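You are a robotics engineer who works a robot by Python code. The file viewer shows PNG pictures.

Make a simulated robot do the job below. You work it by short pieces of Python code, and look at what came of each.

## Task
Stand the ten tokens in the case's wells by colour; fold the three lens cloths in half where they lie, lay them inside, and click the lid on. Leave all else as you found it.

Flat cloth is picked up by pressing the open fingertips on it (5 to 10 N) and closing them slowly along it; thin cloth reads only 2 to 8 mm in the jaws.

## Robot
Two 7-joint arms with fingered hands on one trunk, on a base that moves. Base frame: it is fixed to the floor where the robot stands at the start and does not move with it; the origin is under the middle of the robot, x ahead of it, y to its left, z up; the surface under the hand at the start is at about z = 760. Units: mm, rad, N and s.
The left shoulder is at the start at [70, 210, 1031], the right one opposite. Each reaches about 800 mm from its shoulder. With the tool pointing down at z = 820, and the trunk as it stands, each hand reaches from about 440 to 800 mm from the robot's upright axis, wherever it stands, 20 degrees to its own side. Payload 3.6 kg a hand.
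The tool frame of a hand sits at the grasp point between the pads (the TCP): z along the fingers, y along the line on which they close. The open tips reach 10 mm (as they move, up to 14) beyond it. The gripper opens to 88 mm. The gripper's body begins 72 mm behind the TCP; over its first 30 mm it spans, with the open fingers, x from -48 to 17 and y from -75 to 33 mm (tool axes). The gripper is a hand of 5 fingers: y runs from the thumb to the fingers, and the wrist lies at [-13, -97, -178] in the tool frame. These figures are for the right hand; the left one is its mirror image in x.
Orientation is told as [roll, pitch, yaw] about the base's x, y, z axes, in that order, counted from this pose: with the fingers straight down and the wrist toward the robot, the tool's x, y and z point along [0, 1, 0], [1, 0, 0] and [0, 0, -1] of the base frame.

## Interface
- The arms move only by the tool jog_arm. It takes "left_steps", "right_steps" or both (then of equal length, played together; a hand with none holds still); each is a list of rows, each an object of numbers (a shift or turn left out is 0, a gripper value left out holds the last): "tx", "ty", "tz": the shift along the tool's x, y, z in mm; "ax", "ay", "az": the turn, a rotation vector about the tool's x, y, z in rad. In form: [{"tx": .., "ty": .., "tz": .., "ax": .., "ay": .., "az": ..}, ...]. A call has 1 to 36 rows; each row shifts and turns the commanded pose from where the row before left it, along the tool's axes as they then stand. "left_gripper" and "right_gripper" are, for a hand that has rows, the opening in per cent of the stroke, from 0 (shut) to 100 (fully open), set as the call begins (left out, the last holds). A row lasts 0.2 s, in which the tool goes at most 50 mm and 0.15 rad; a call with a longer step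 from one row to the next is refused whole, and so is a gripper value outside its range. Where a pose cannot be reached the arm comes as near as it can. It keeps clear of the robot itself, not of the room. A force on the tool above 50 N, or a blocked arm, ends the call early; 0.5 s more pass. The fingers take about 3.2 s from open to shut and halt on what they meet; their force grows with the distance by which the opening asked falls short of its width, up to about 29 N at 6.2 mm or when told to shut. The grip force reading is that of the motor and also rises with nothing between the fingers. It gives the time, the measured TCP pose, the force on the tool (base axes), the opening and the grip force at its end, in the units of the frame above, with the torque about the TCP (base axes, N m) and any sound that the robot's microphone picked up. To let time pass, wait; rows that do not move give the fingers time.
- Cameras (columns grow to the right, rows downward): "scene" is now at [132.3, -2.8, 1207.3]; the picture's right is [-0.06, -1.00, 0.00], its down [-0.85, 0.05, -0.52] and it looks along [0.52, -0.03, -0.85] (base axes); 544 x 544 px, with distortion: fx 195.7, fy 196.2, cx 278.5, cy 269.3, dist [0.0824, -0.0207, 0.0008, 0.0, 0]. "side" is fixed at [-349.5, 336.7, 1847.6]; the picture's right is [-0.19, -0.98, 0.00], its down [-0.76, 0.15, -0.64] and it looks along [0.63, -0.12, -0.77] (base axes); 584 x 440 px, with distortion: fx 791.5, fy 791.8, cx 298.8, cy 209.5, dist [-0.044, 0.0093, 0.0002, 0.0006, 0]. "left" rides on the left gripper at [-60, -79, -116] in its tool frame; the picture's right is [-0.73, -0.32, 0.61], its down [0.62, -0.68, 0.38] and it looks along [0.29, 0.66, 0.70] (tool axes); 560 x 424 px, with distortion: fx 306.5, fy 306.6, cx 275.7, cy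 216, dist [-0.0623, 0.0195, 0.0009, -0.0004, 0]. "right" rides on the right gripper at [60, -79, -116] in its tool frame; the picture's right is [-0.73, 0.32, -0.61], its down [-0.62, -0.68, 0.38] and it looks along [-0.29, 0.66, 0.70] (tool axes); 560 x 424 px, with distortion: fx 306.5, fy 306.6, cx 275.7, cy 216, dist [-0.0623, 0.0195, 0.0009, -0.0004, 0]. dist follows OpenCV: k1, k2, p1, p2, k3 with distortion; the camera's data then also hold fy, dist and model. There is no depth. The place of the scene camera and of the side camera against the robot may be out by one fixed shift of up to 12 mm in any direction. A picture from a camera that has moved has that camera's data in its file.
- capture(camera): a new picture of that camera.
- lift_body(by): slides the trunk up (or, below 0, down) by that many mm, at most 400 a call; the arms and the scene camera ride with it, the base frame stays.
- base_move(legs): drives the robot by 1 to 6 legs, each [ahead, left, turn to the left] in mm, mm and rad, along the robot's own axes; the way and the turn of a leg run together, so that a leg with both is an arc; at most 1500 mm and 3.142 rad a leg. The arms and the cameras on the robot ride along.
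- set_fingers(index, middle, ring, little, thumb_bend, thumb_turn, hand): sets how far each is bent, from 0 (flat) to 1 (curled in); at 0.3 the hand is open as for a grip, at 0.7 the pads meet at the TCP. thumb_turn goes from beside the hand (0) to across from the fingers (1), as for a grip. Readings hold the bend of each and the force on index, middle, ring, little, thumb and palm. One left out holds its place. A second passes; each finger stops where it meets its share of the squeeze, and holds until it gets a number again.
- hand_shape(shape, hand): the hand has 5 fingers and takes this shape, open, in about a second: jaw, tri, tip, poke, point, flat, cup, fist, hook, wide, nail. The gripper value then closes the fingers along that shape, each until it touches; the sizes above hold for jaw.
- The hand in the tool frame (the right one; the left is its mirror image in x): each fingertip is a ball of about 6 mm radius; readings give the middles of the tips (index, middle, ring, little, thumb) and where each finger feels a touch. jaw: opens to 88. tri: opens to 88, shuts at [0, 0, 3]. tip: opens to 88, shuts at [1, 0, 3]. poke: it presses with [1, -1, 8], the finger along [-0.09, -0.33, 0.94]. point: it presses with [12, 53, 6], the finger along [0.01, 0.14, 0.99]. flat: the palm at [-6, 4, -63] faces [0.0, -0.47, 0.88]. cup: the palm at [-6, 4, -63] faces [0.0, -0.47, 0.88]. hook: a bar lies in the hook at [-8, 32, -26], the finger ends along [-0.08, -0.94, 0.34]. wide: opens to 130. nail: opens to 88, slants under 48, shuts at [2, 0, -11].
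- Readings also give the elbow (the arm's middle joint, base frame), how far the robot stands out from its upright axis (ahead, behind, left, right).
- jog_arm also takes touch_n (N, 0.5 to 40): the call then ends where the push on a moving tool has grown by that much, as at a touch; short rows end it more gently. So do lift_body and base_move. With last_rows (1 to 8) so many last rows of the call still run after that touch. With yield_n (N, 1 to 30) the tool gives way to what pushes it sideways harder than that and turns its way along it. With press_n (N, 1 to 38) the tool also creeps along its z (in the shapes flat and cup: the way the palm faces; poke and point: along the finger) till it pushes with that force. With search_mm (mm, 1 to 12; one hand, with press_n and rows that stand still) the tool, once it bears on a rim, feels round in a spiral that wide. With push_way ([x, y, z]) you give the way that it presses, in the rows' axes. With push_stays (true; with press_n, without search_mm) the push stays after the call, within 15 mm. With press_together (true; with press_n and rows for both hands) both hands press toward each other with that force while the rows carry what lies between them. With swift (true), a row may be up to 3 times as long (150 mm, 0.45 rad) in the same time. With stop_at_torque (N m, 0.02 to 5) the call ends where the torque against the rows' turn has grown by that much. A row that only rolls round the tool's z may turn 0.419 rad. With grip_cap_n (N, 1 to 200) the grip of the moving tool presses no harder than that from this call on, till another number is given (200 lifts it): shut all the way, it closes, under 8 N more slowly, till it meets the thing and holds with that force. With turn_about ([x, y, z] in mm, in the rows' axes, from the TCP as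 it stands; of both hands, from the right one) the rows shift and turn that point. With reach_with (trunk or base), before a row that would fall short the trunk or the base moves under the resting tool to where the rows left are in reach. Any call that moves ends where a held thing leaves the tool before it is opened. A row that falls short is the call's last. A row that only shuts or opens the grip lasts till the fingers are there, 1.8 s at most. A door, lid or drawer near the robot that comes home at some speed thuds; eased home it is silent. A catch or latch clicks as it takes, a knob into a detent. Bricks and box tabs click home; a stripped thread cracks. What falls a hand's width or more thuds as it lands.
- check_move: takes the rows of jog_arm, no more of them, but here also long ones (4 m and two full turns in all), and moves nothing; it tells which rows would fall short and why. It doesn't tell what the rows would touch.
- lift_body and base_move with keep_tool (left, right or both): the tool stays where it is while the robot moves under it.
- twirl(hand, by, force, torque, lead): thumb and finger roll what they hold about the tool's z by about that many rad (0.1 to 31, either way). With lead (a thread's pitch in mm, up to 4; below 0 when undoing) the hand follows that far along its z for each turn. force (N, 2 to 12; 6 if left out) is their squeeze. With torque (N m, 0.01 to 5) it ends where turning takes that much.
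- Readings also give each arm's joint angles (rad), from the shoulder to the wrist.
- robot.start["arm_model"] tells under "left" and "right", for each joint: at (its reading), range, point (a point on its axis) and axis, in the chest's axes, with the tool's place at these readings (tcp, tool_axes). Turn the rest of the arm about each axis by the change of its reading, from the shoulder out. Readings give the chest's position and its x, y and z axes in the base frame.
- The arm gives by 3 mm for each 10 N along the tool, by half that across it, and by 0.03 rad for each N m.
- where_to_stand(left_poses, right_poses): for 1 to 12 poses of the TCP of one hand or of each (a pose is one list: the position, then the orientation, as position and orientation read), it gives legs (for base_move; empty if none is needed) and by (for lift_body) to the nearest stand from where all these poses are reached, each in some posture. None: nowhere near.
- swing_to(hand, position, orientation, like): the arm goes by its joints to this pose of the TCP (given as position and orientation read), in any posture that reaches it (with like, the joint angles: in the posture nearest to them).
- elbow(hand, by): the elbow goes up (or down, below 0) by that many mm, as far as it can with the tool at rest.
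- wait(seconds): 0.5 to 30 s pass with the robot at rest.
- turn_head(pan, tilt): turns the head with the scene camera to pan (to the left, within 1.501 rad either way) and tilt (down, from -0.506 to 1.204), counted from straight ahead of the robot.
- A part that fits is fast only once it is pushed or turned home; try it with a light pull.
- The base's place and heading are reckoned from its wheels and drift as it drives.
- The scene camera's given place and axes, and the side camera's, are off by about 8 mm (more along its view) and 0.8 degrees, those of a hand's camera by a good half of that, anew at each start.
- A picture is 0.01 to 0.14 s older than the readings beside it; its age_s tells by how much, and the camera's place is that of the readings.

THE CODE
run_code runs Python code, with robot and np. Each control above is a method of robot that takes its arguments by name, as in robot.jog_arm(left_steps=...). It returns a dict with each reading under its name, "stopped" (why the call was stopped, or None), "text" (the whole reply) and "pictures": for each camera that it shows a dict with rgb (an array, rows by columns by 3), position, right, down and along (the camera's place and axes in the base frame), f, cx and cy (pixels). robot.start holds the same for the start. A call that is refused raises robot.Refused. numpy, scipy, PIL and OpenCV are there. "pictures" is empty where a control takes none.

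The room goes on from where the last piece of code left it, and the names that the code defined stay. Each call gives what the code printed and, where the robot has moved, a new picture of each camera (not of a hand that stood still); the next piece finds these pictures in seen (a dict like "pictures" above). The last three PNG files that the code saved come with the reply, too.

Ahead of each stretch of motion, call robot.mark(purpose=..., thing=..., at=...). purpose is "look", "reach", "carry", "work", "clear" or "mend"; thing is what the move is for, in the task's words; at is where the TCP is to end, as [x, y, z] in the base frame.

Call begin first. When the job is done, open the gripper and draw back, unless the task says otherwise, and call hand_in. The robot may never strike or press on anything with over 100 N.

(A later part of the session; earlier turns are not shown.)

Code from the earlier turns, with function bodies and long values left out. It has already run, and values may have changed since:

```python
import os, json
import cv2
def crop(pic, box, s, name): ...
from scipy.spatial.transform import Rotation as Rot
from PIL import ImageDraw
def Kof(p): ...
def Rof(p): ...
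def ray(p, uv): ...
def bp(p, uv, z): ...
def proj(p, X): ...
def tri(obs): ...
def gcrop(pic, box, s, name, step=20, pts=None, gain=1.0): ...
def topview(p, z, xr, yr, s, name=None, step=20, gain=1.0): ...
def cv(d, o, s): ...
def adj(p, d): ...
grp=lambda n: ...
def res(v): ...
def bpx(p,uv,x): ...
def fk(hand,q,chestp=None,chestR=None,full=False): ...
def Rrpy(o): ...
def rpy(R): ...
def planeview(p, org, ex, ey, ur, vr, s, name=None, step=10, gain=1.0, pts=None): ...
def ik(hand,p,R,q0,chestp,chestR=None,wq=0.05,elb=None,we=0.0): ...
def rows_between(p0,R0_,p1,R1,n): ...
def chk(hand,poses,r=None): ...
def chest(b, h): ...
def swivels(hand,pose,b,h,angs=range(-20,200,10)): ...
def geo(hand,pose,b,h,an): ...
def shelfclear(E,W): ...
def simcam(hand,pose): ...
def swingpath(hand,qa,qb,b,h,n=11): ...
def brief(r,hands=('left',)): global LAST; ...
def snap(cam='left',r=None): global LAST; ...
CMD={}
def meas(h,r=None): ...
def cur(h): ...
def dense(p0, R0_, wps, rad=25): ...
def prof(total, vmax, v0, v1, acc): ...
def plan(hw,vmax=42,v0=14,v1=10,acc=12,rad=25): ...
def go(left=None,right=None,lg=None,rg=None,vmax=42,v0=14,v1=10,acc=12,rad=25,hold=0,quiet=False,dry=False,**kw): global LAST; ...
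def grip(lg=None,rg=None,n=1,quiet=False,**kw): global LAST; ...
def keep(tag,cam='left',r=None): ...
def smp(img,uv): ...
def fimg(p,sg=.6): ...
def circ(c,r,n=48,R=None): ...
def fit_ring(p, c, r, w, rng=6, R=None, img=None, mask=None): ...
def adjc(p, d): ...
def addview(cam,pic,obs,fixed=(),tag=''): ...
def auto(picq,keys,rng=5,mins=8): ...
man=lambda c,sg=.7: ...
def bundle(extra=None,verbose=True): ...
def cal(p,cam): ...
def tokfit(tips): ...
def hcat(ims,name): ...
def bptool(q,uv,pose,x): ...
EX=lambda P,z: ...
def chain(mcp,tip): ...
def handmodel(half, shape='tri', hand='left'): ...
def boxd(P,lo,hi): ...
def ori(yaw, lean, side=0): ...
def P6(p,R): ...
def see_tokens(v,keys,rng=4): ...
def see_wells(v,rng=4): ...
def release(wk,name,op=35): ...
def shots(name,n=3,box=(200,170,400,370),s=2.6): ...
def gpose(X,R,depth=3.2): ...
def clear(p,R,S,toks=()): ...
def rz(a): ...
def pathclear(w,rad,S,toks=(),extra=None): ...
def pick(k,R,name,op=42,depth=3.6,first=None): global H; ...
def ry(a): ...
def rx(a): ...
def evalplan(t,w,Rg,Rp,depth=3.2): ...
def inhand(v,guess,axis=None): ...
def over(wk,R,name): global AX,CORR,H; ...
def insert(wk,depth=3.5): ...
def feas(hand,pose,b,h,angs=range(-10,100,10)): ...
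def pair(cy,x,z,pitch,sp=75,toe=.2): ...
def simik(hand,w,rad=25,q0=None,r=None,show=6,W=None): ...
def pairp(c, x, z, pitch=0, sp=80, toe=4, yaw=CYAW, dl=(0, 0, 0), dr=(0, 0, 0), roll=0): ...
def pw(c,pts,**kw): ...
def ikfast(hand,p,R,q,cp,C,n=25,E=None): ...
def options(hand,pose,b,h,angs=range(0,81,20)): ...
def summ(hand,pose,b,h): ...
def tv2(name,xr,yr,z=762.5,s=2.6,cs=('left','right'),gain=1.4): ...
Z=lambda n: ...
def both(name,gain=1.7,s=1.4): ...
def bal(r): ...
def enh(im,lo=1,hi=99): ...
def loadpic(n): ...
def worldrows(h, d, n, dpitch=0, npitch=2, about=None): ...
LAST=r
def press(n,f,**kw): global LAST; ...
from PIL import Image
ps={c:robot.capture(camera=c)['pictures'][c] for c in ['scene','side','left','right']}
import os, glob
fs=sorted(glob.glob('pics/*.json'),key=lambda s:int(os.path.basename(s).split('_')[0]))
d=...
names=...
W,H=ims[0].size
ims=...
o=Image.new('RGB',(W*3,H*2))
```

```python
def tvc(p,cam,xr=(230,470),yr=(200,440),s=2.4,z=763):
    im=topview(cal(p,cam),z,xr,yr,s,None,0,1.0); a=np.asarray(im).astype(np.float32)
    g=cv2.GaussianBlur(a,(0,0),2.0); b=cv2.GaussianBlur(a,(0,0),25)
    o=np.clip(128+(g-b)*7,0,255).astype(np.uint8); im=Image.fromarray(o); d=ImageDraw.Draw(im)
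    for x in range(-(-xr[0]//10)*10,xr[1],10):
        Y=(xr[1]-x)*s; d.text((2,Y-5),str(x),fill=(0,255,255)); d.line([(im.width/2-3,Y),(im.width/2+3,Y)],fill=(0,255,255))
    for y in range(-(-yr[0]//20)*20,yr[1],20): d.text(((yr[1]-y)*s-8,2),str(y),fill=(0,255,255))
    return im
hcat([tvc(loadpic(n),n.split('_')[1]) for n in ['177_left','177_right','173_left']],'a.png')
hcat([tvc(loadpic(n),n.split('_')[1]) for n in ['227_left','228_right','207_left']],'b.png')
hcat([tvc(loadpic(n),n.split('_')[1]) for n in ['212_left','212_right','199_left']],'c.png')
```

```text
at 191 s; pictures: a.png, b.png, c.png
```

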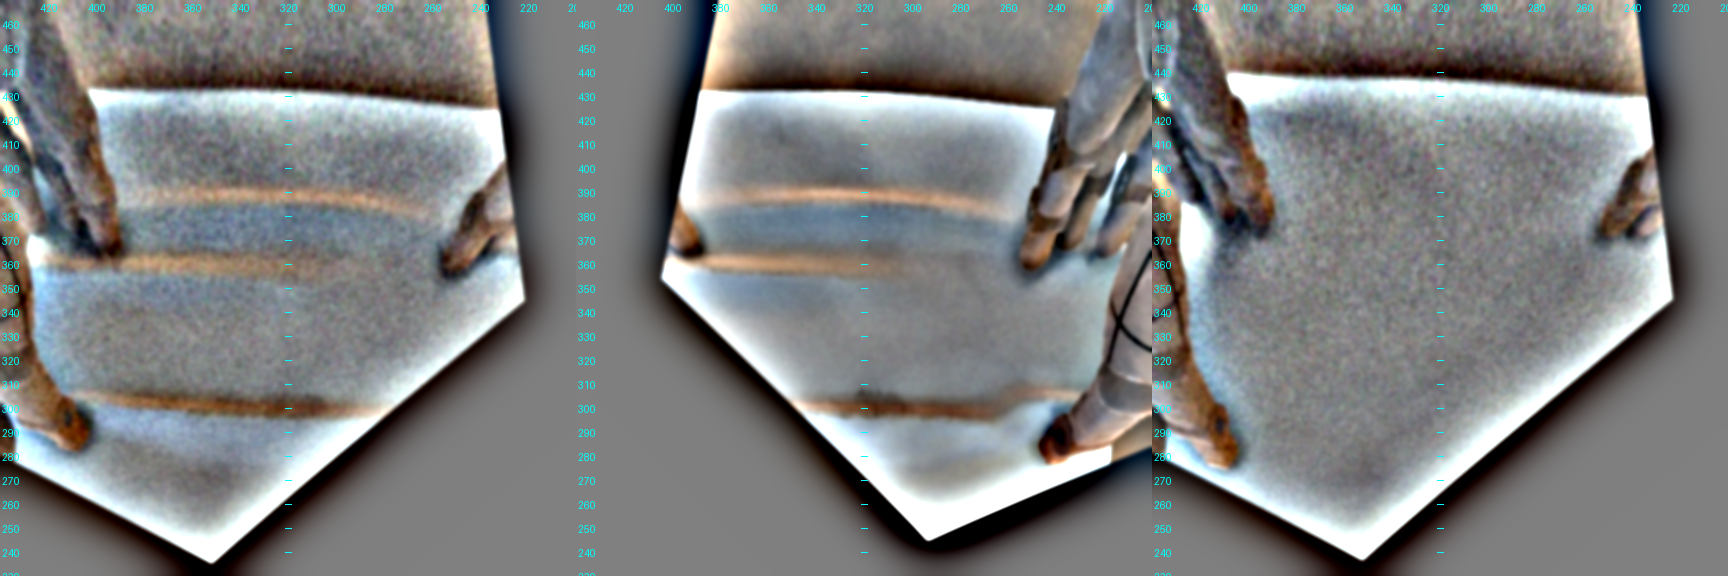

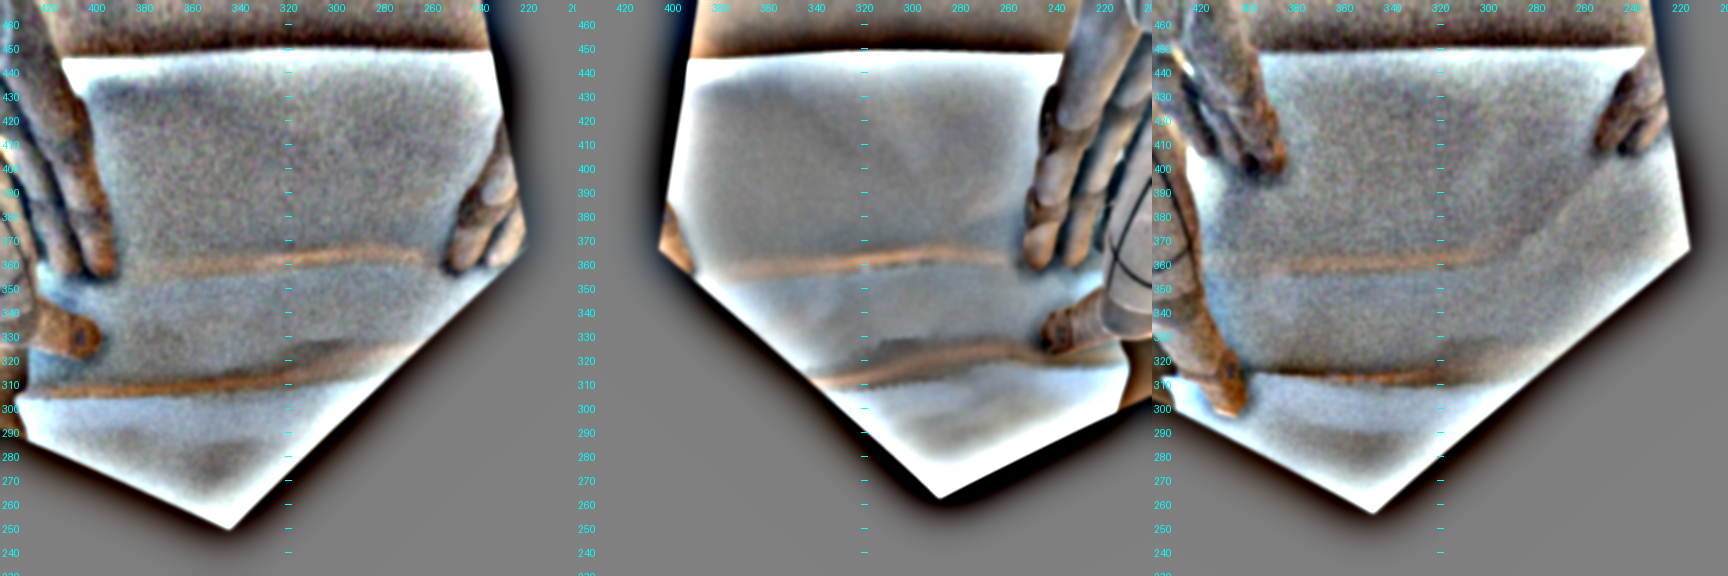

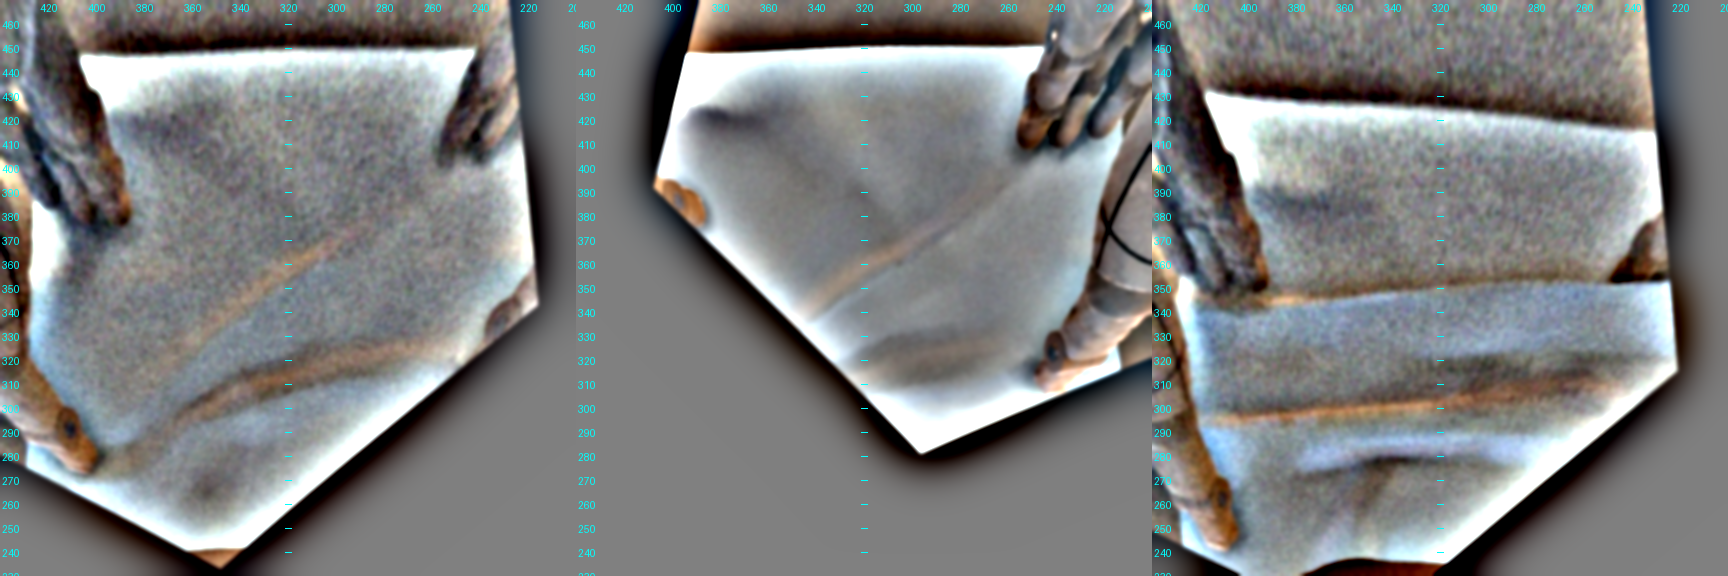

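```python
CMD.clear()
CB=np.array([337.,320.]); 
robot.mark(purpose='mend',thing='blue lens cloth',at=[365,400,769])
pit=np.degrees(0.023)
w=pw(CB,[(8,784,pit),(27,784,pit),(28,773,pit)],yaw=0.4)
print(w['left'][-1],w['right'][-1])
go(**w,dry=True)
r=go(**w,lg=100,rg=100,vmax=6,v0=6,v1=3,acc=3,rad=6,hold=3)
B0={h:(np.array(r[h+'_mean force'] if h+'_mean force' in r else r[h+'_contact_force']),np.array(r[h+'_wrist_torque'])) for h in ('left','right')}
print(B0, r['left_fingertips'], r['right_fingertips'])
```

```text
[364.4408168359141, 400.1935257447745, 773.0, 0.00160468048764471, -0.022943963310573023, -0.06285026274847973] [365.557818483588, 240.19742483191135, 773.0, -0.0016046804876447066, -0.022943963310573245, 0.07681289676443437]
3 rows every row is in reach
left fingertips at the last pose, as now bent (base frame): [[381.0, 394.0, 769.0], [381.0, 408.0, 769.0], [383.0, 422.0, 771.0], [384.0, 435.0, 782.0], [349.0, 401.0, 769.0]]
right fingertips at the last pose, as now bent (base frame): [[382.0, 246.0, 768.0], [382.0, 232.0, 769.0], [384.0, 218.0, 772.0], [387.0, 206.0, 782.0], [349.0, 239.0, 769.0]]
t 193.8 stopped=None
 left p [364.6, 400.3, 771.8] o [0.002, -0.019, -0.059] F [0.1, 0.6, 0.6] T [-0.09, 0.04, -0.06] w 87.1 gf 0.0 ff [0.1, 0.0, 0.0, 0.1, 0.0, 0.0]
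   q [0.204, 0.304, -0.581, 1.463, 0.009, -0.894, 0.593] elb [7.0, 550.0, 1003.0]
 right p [364.9, 240.6, 772.0] o [0.0, -0.017, 0.078] F [-0.1, -0.1, 0.9] T [-0.03, 0.05, 0.01] w 82.1 gf 0.1 ff [0.1, 0.0, 0.0, 0.0, 0.1, 0.1]
   q [0.728, 0.302, -1.48, 1.312, 0.115, -0.972, 1.361] elb [126.0, -10.0, 1066.0]
  left joints allow a turn about the tool's z of: [1.92, -1.047] | right joints allow a turn about the tool's z of: [0.698, -0.873]
{'left': (array([0.2, 0.7, 0.6]), array([-0.1,  0. , -0.1])), 'right': (array([0. , 0.1, 0.8]), array([-0. ,  0.1,  0. ]))} [[-5.3, 48.5, 1.3], [9.2, 49.8, 3.1], [22.7, 51.1, 0.4], [36.1, 44.0, -15.0], [0.1, -50.4, 0.6]] [[4.4, 48.4, 4.1], [-8.1, 50.6, 3.6], [-23.2, 49.9, 1.4], [-36.4, 46.3, -15.1], [0.4, -49.2, 1.1]]
at 194 s; pictures: scene, right, left, side
```

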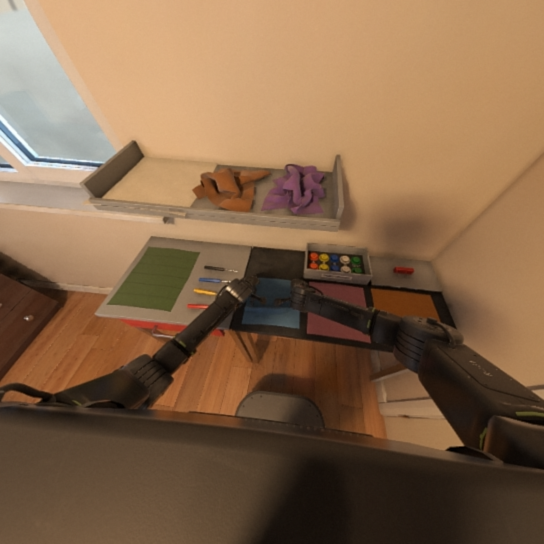

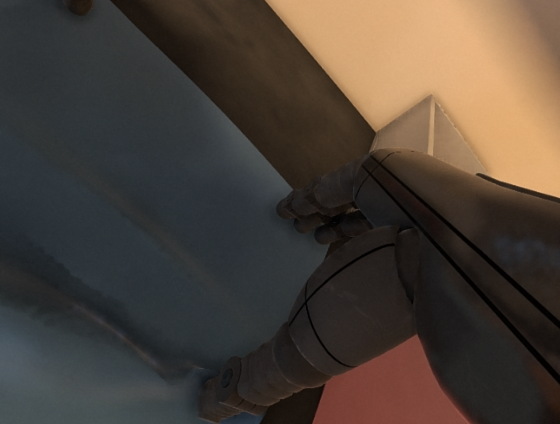

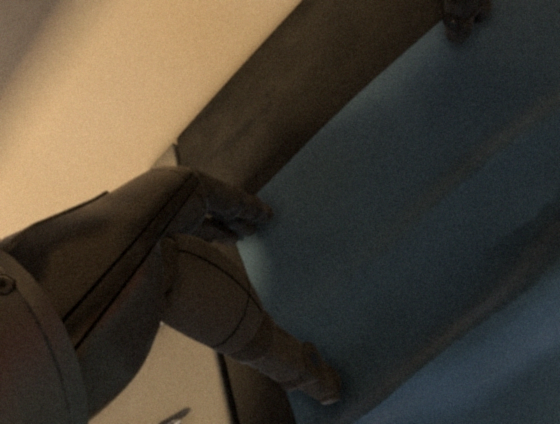

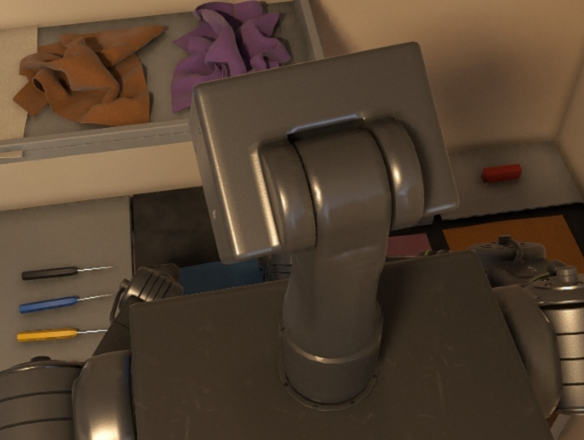

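```python
robot.mark(purpose='reach',thing='blue lens cloth',at=[365,400,768])
print(B0['left'][1].tolist(),B0['right'][1].tolist())
l=[dict(tz=1.2,ax=0.002)]*3+Z(4); rr=[dict(tz=1.2,ax=0.003)]*3+Z(4)
# sign check of ax against pitch
R=meas('left')[1]; print(P6(np.zeros(3),R)[3:],P6(np.zeros(3),R@Rot.from_rotvec([0.006,0,0]).as_matrix())[3:])
```

```text
[-0.09, 0.04, -0.06] [-0.03, 0.05, 0.01]
[0.0020000000000000018, -0.018999999999999906, -0.059] [0.001999807992311437, -0.013000011998771877, -0.05898799906593301]
at 194 s; pictures: none, as the robot has not moved
```

```python
l=[dict(tz=1.3,ax=-0.001)]*3+Z(4); rr=[dict(tz=1.3,ax=-0.002)]*3+Z(4)
o=press(7,10,l=l,r=rr)
def look(name='a.png',xr=(260,470),yr=(200,440)):
    ps={c:robot.capture(camera=c)['pictures'][c] for c in ('left','right','scene')}
    hcat([tvc(ps['left'],'left',xr,yr),tvc(ps['right'],'right',xr,yr),topview(cal(ps['scene'],'scene'),762.5,(xr[0]-50,xr[1]+10),(yr[0]-10,yr[1]+10),1.85,None,20,1.4)],name)
    hcat([gcrop(ps[c],(0,0,560,424),1.4,None,0,gain=1.7) for c in ('left','right')],'b.png')
    return ps
ps=look()
```

```text
left z 768.6 pitch -0.023 F [0.9 0.7 8.7] T [0.06 0.26 0.02] w 87.5 gf 0.1 tips [ 48.5   1.3  49.8   3.1  51.1   0.4 -50.4   0.6] [0.0, 0.0, 0.0, 0.0, 0.3, 0.0]
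right z 768.3 pitch -0.024 F [-2.7 -1.3  8.3] T [-0.02 -0.01  0.03] w 79.6 gf 0.1 tips [ 48.4   4.1  50.1   3.7  49.9   1.4 -49.2   1.1] [0.0, 0.0, 0.0, 0.1, 0.0, 0.0]
at 196 s; pictures: scene, right, left, side, a.png, b.png
```

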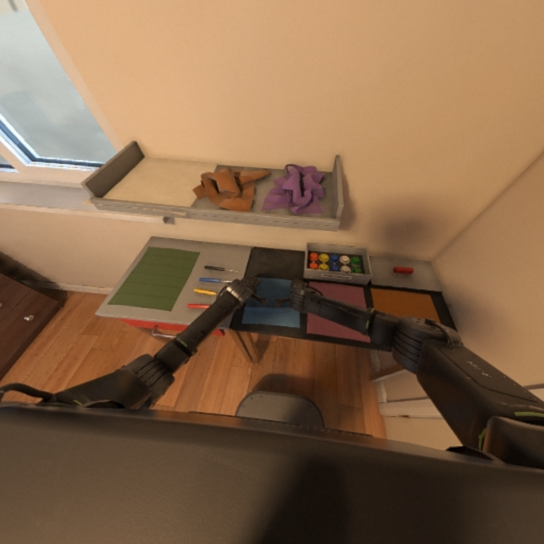

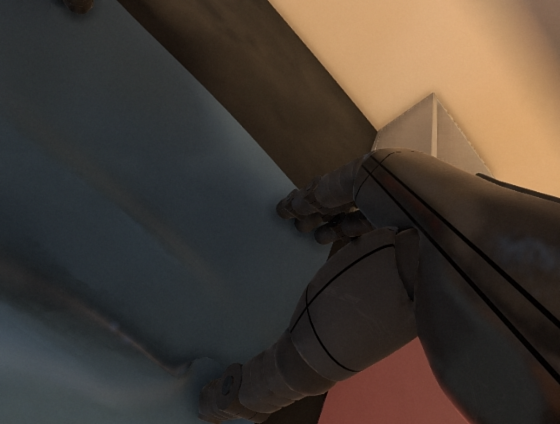

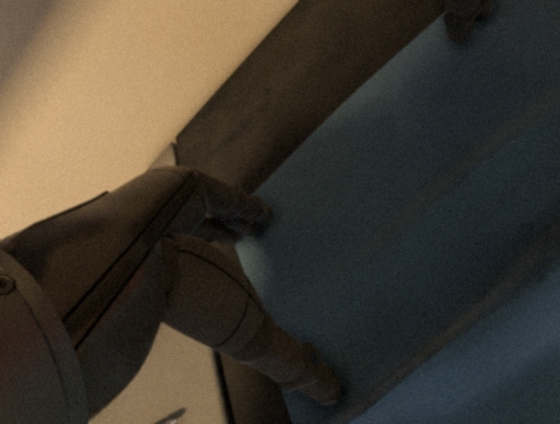

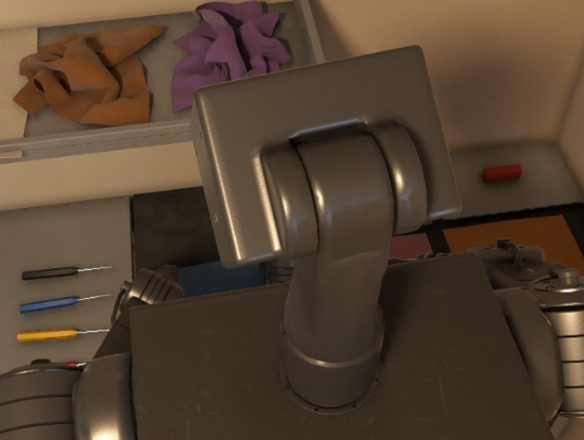

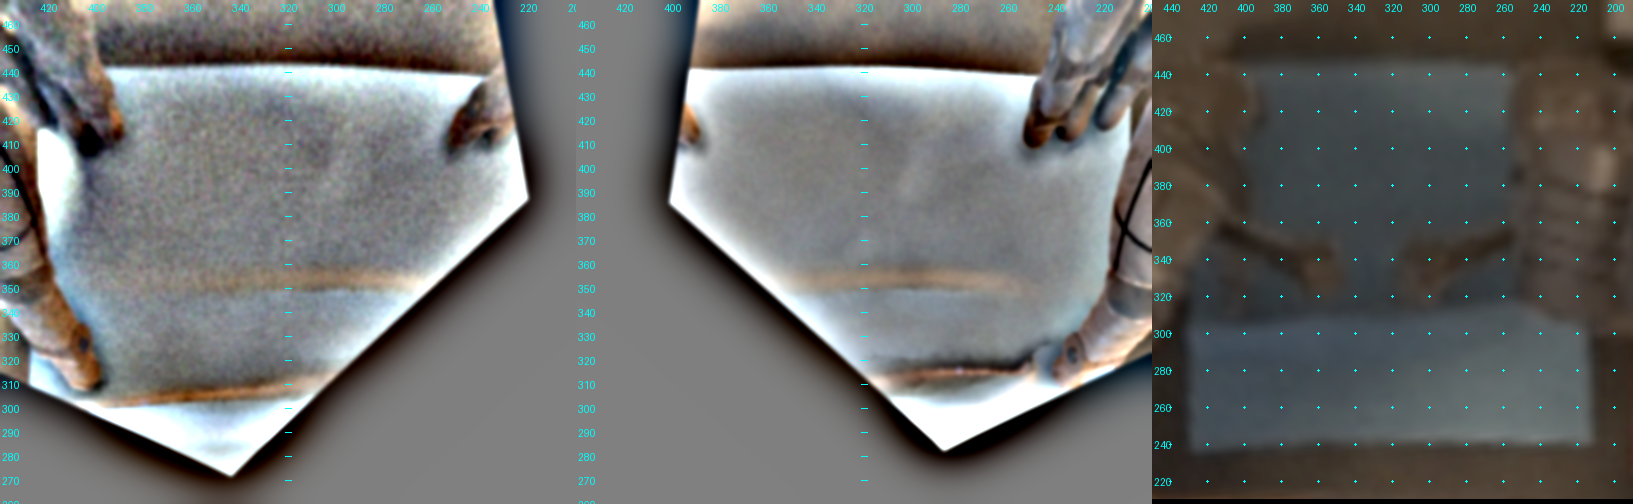

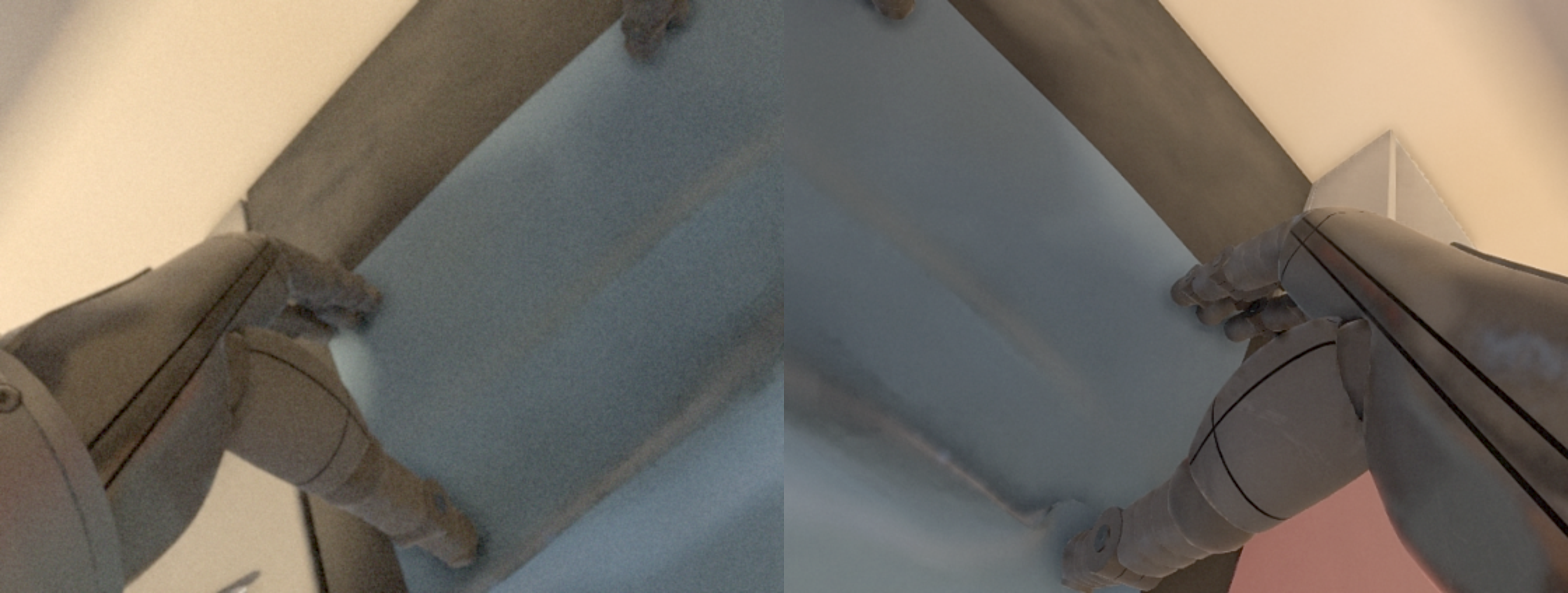

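```python
robot.mark(purpose='work',thing='blue lens cloth',at=[373,400,768])
l=[dict(ty=2.7,ax=0.002)]*3; rr=[dict(ty=2.7,ax=0.0005)]*3
o=press(3,10,l=l,r=rr,left_gripper=82.,right_gripper=82.)
print(LAST['left_position'],LAST['right_position'])
ps=look()
```

```text
left z 770.5 pitch -0.012 F [-5.1  0.1 13. ] T [0.04 0.45 0.  ] w 70.9 gf 8.3 tips [ 33.1   4.6  38.9   4.5  39.3  -0.4 -36.4   4.3] [0.0, 0.1, 0.0, 0.0, 0.1, 0.0]
right z 769.8 pitch -0.028 F [-6.1 -0.1 11.5] T [-0.06  0.36 -0.08] w 74.9 gf 14.7 tips [ 40.    4.5  38.9   2.4  40.    0.9 -44.3   1.8] [0.1, 0.0, 0.0, 0.0, 0.3, 0.1]
[369.9, 399.2, 770.5] [370.6, 241.1, 769.8]
at 197 s; pictures: scene, right, left, side, a.png, b.png
```

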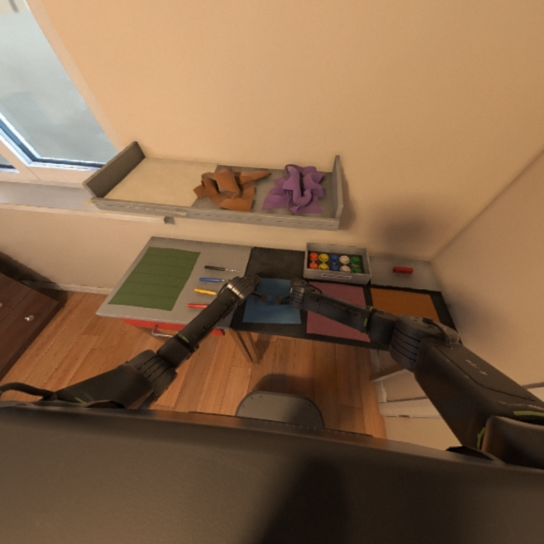

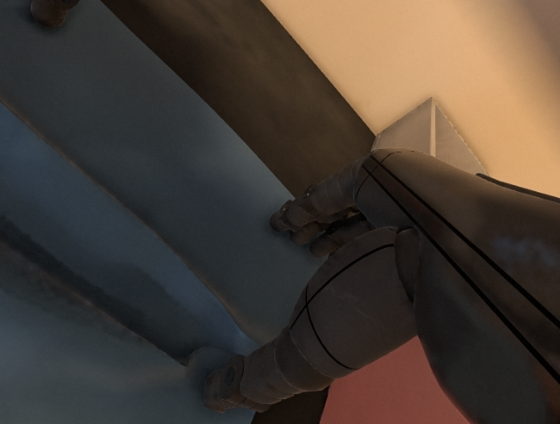

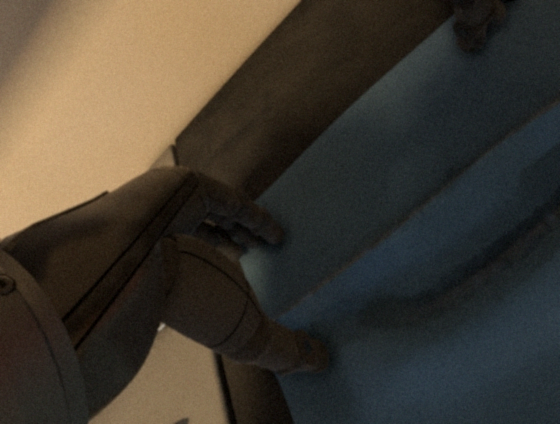

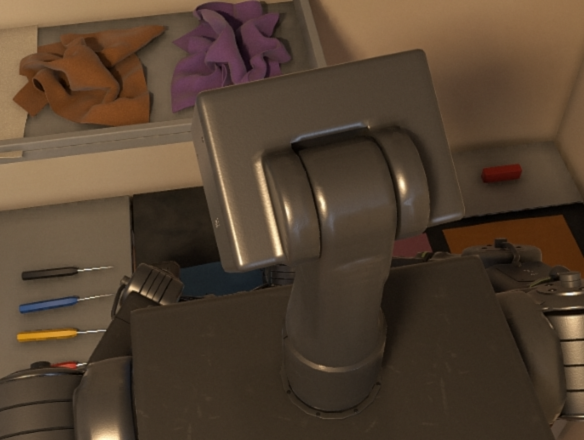

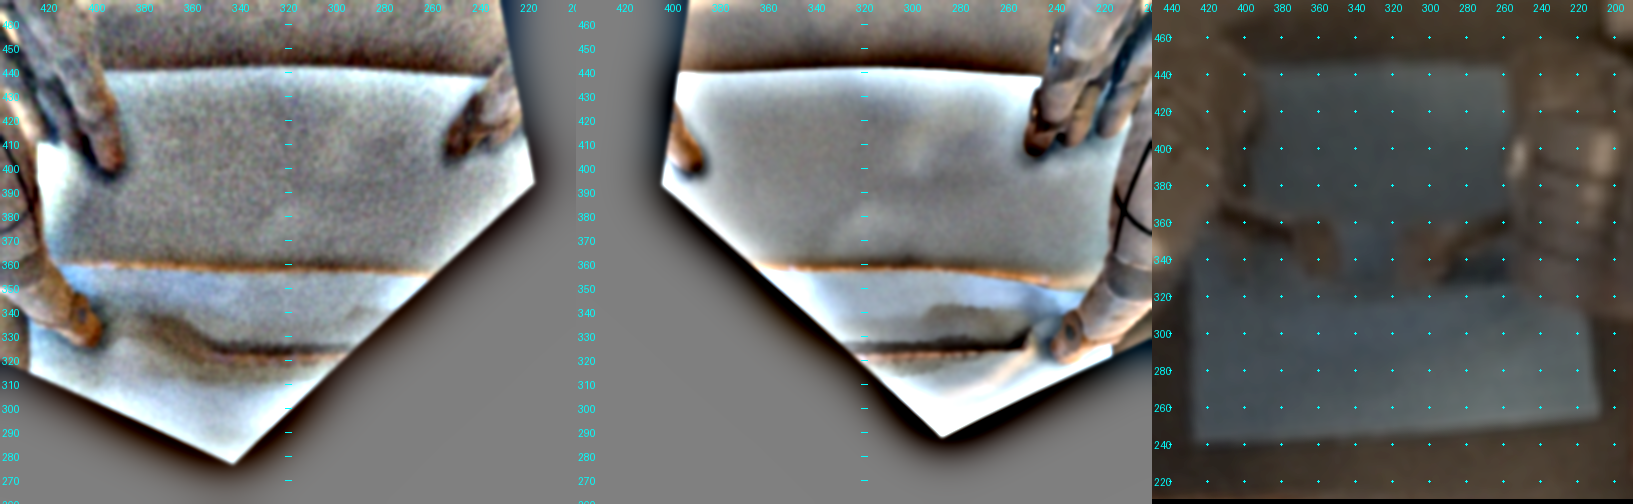

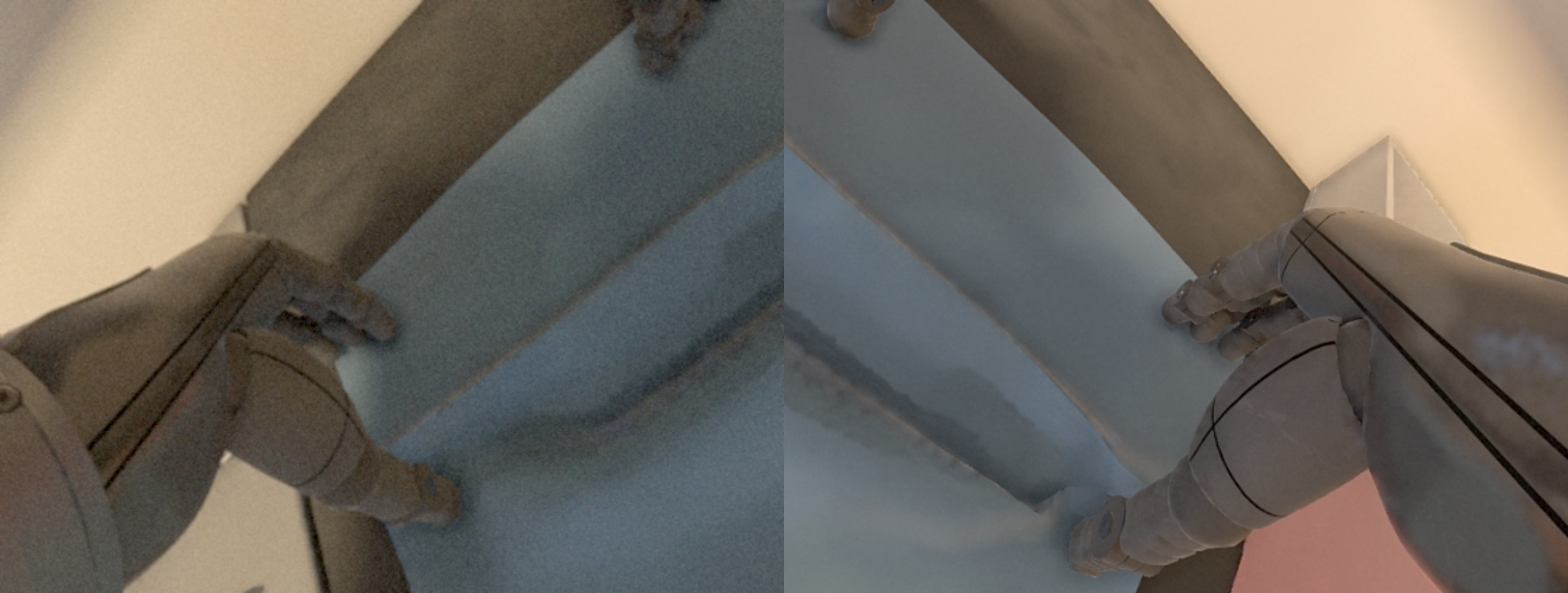

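```python
o=press(4,8,left_gripper=57.,right_gripper=57.,grip_cap_n=20)
print(LAST['left_position'],LAST['right_position'])
ps=look()
```

```text
left z 769.2 pitch -0.026 F [ 3.9 -0.4  6.5] T [ 0.06 -0.07 -0.04] w 26.6 gf 1.1 tips [ 15.1   2.4  23.    3.7  14.    0.3 -11.8   0.4] [0.0, 0.0, 0.1, 0.0, 0.1, 0.1]
right z 769.5 pitch -0.033 F [3.  0.  6.5] T [ 0.07 -0.13 -0.02] w 25.6 gf 1.7 tips [ 24.2   4.1  16.1   3.1  14.8  -0.3 -12.1   0.8] [0.0, 0.0, 0.1, 0.0, 0.0, 0.1]
[374.2, 399.3, 769.2] [374.8, 240.5, 769.5]
at 199 s; pictures: scene, right, left, side, a.png, b.png
```

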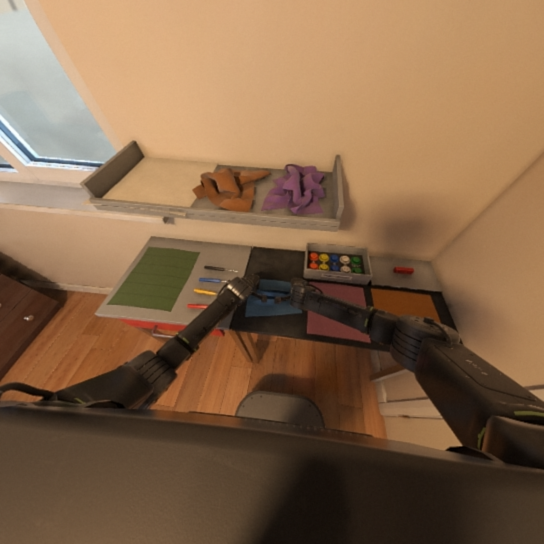

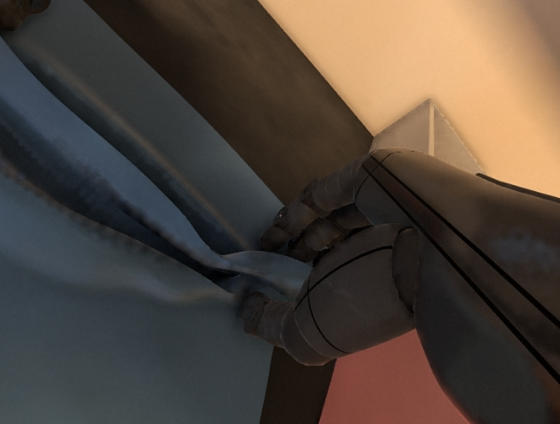

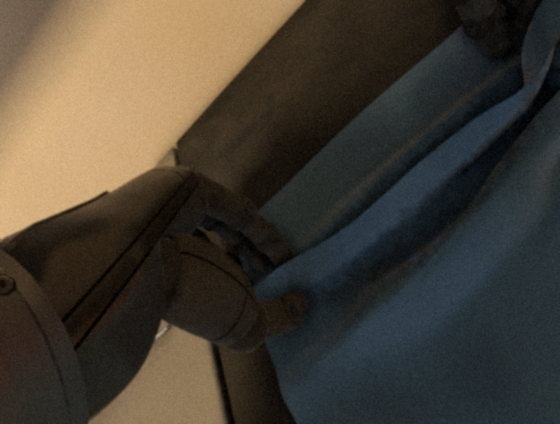

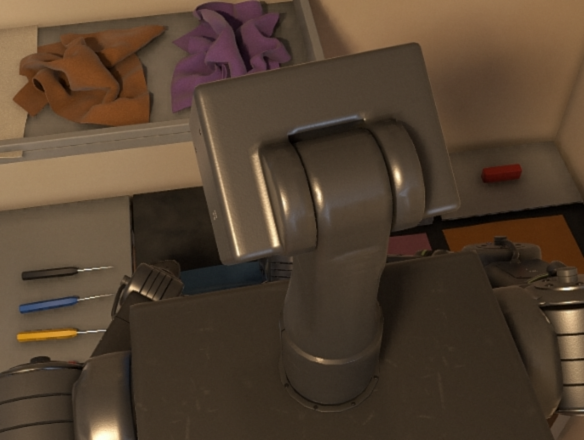

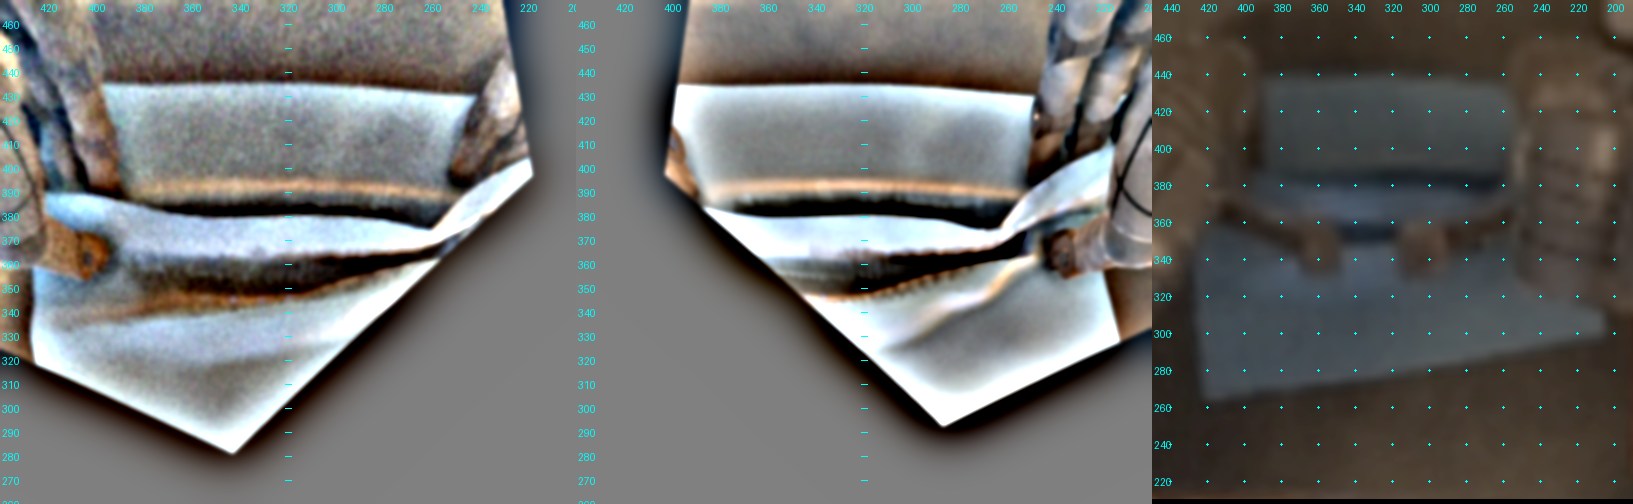

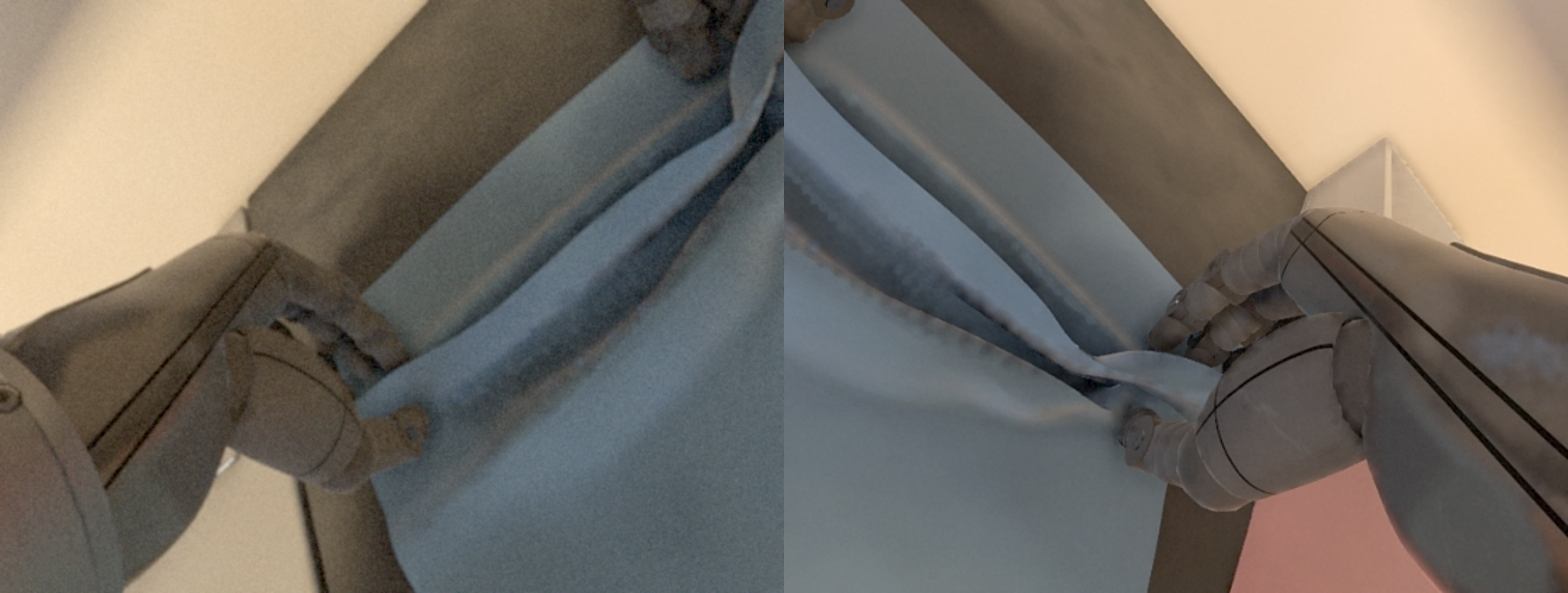

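```python
robot.mark(purpose='mend',thing='blue lens cloth',at=[361,400,769])
l=[dict(ty=-1.3)]*10+Z(2); rr=[dict(ty=-1.3,ax=0.0004)]*10+Z(2)
o=press(3,7.5,l=l,r=rr,left_gripper=100.,right_gripper=100.)
print(LAST['left_position'],LAST['right_position'])
ps=look(xr=(250,470))
```

```text
left z 768.9 pitch -0.021 F [2.  0.3 9.4] T [ 0.1   0.   -0.06] w 86.4 gf 0.0 tips [ 49.8   1.3  48.9   3.4  49.3  -0.4 -49.9   0.9] [0.0, 0.1, 0.0, 0.0, 0.0, 0.0]
right z 769.0 pitch -0.024 F [1.2 0.  7.9] T [0.01 0.24 0.02] w 85.7 gf 0.0 tips [ 48.6   2.3  48.9   3.3  49.1  -0.4 -48.5   3. ] [0.0, 0.1, 0.0, 0.0, 0.2, 0.0]
[360.7, 400.1, 768.9] [359.9, 240.7, 769.0]
at 202 s; pictures: scene, right, left, side, a.png, b.png
```

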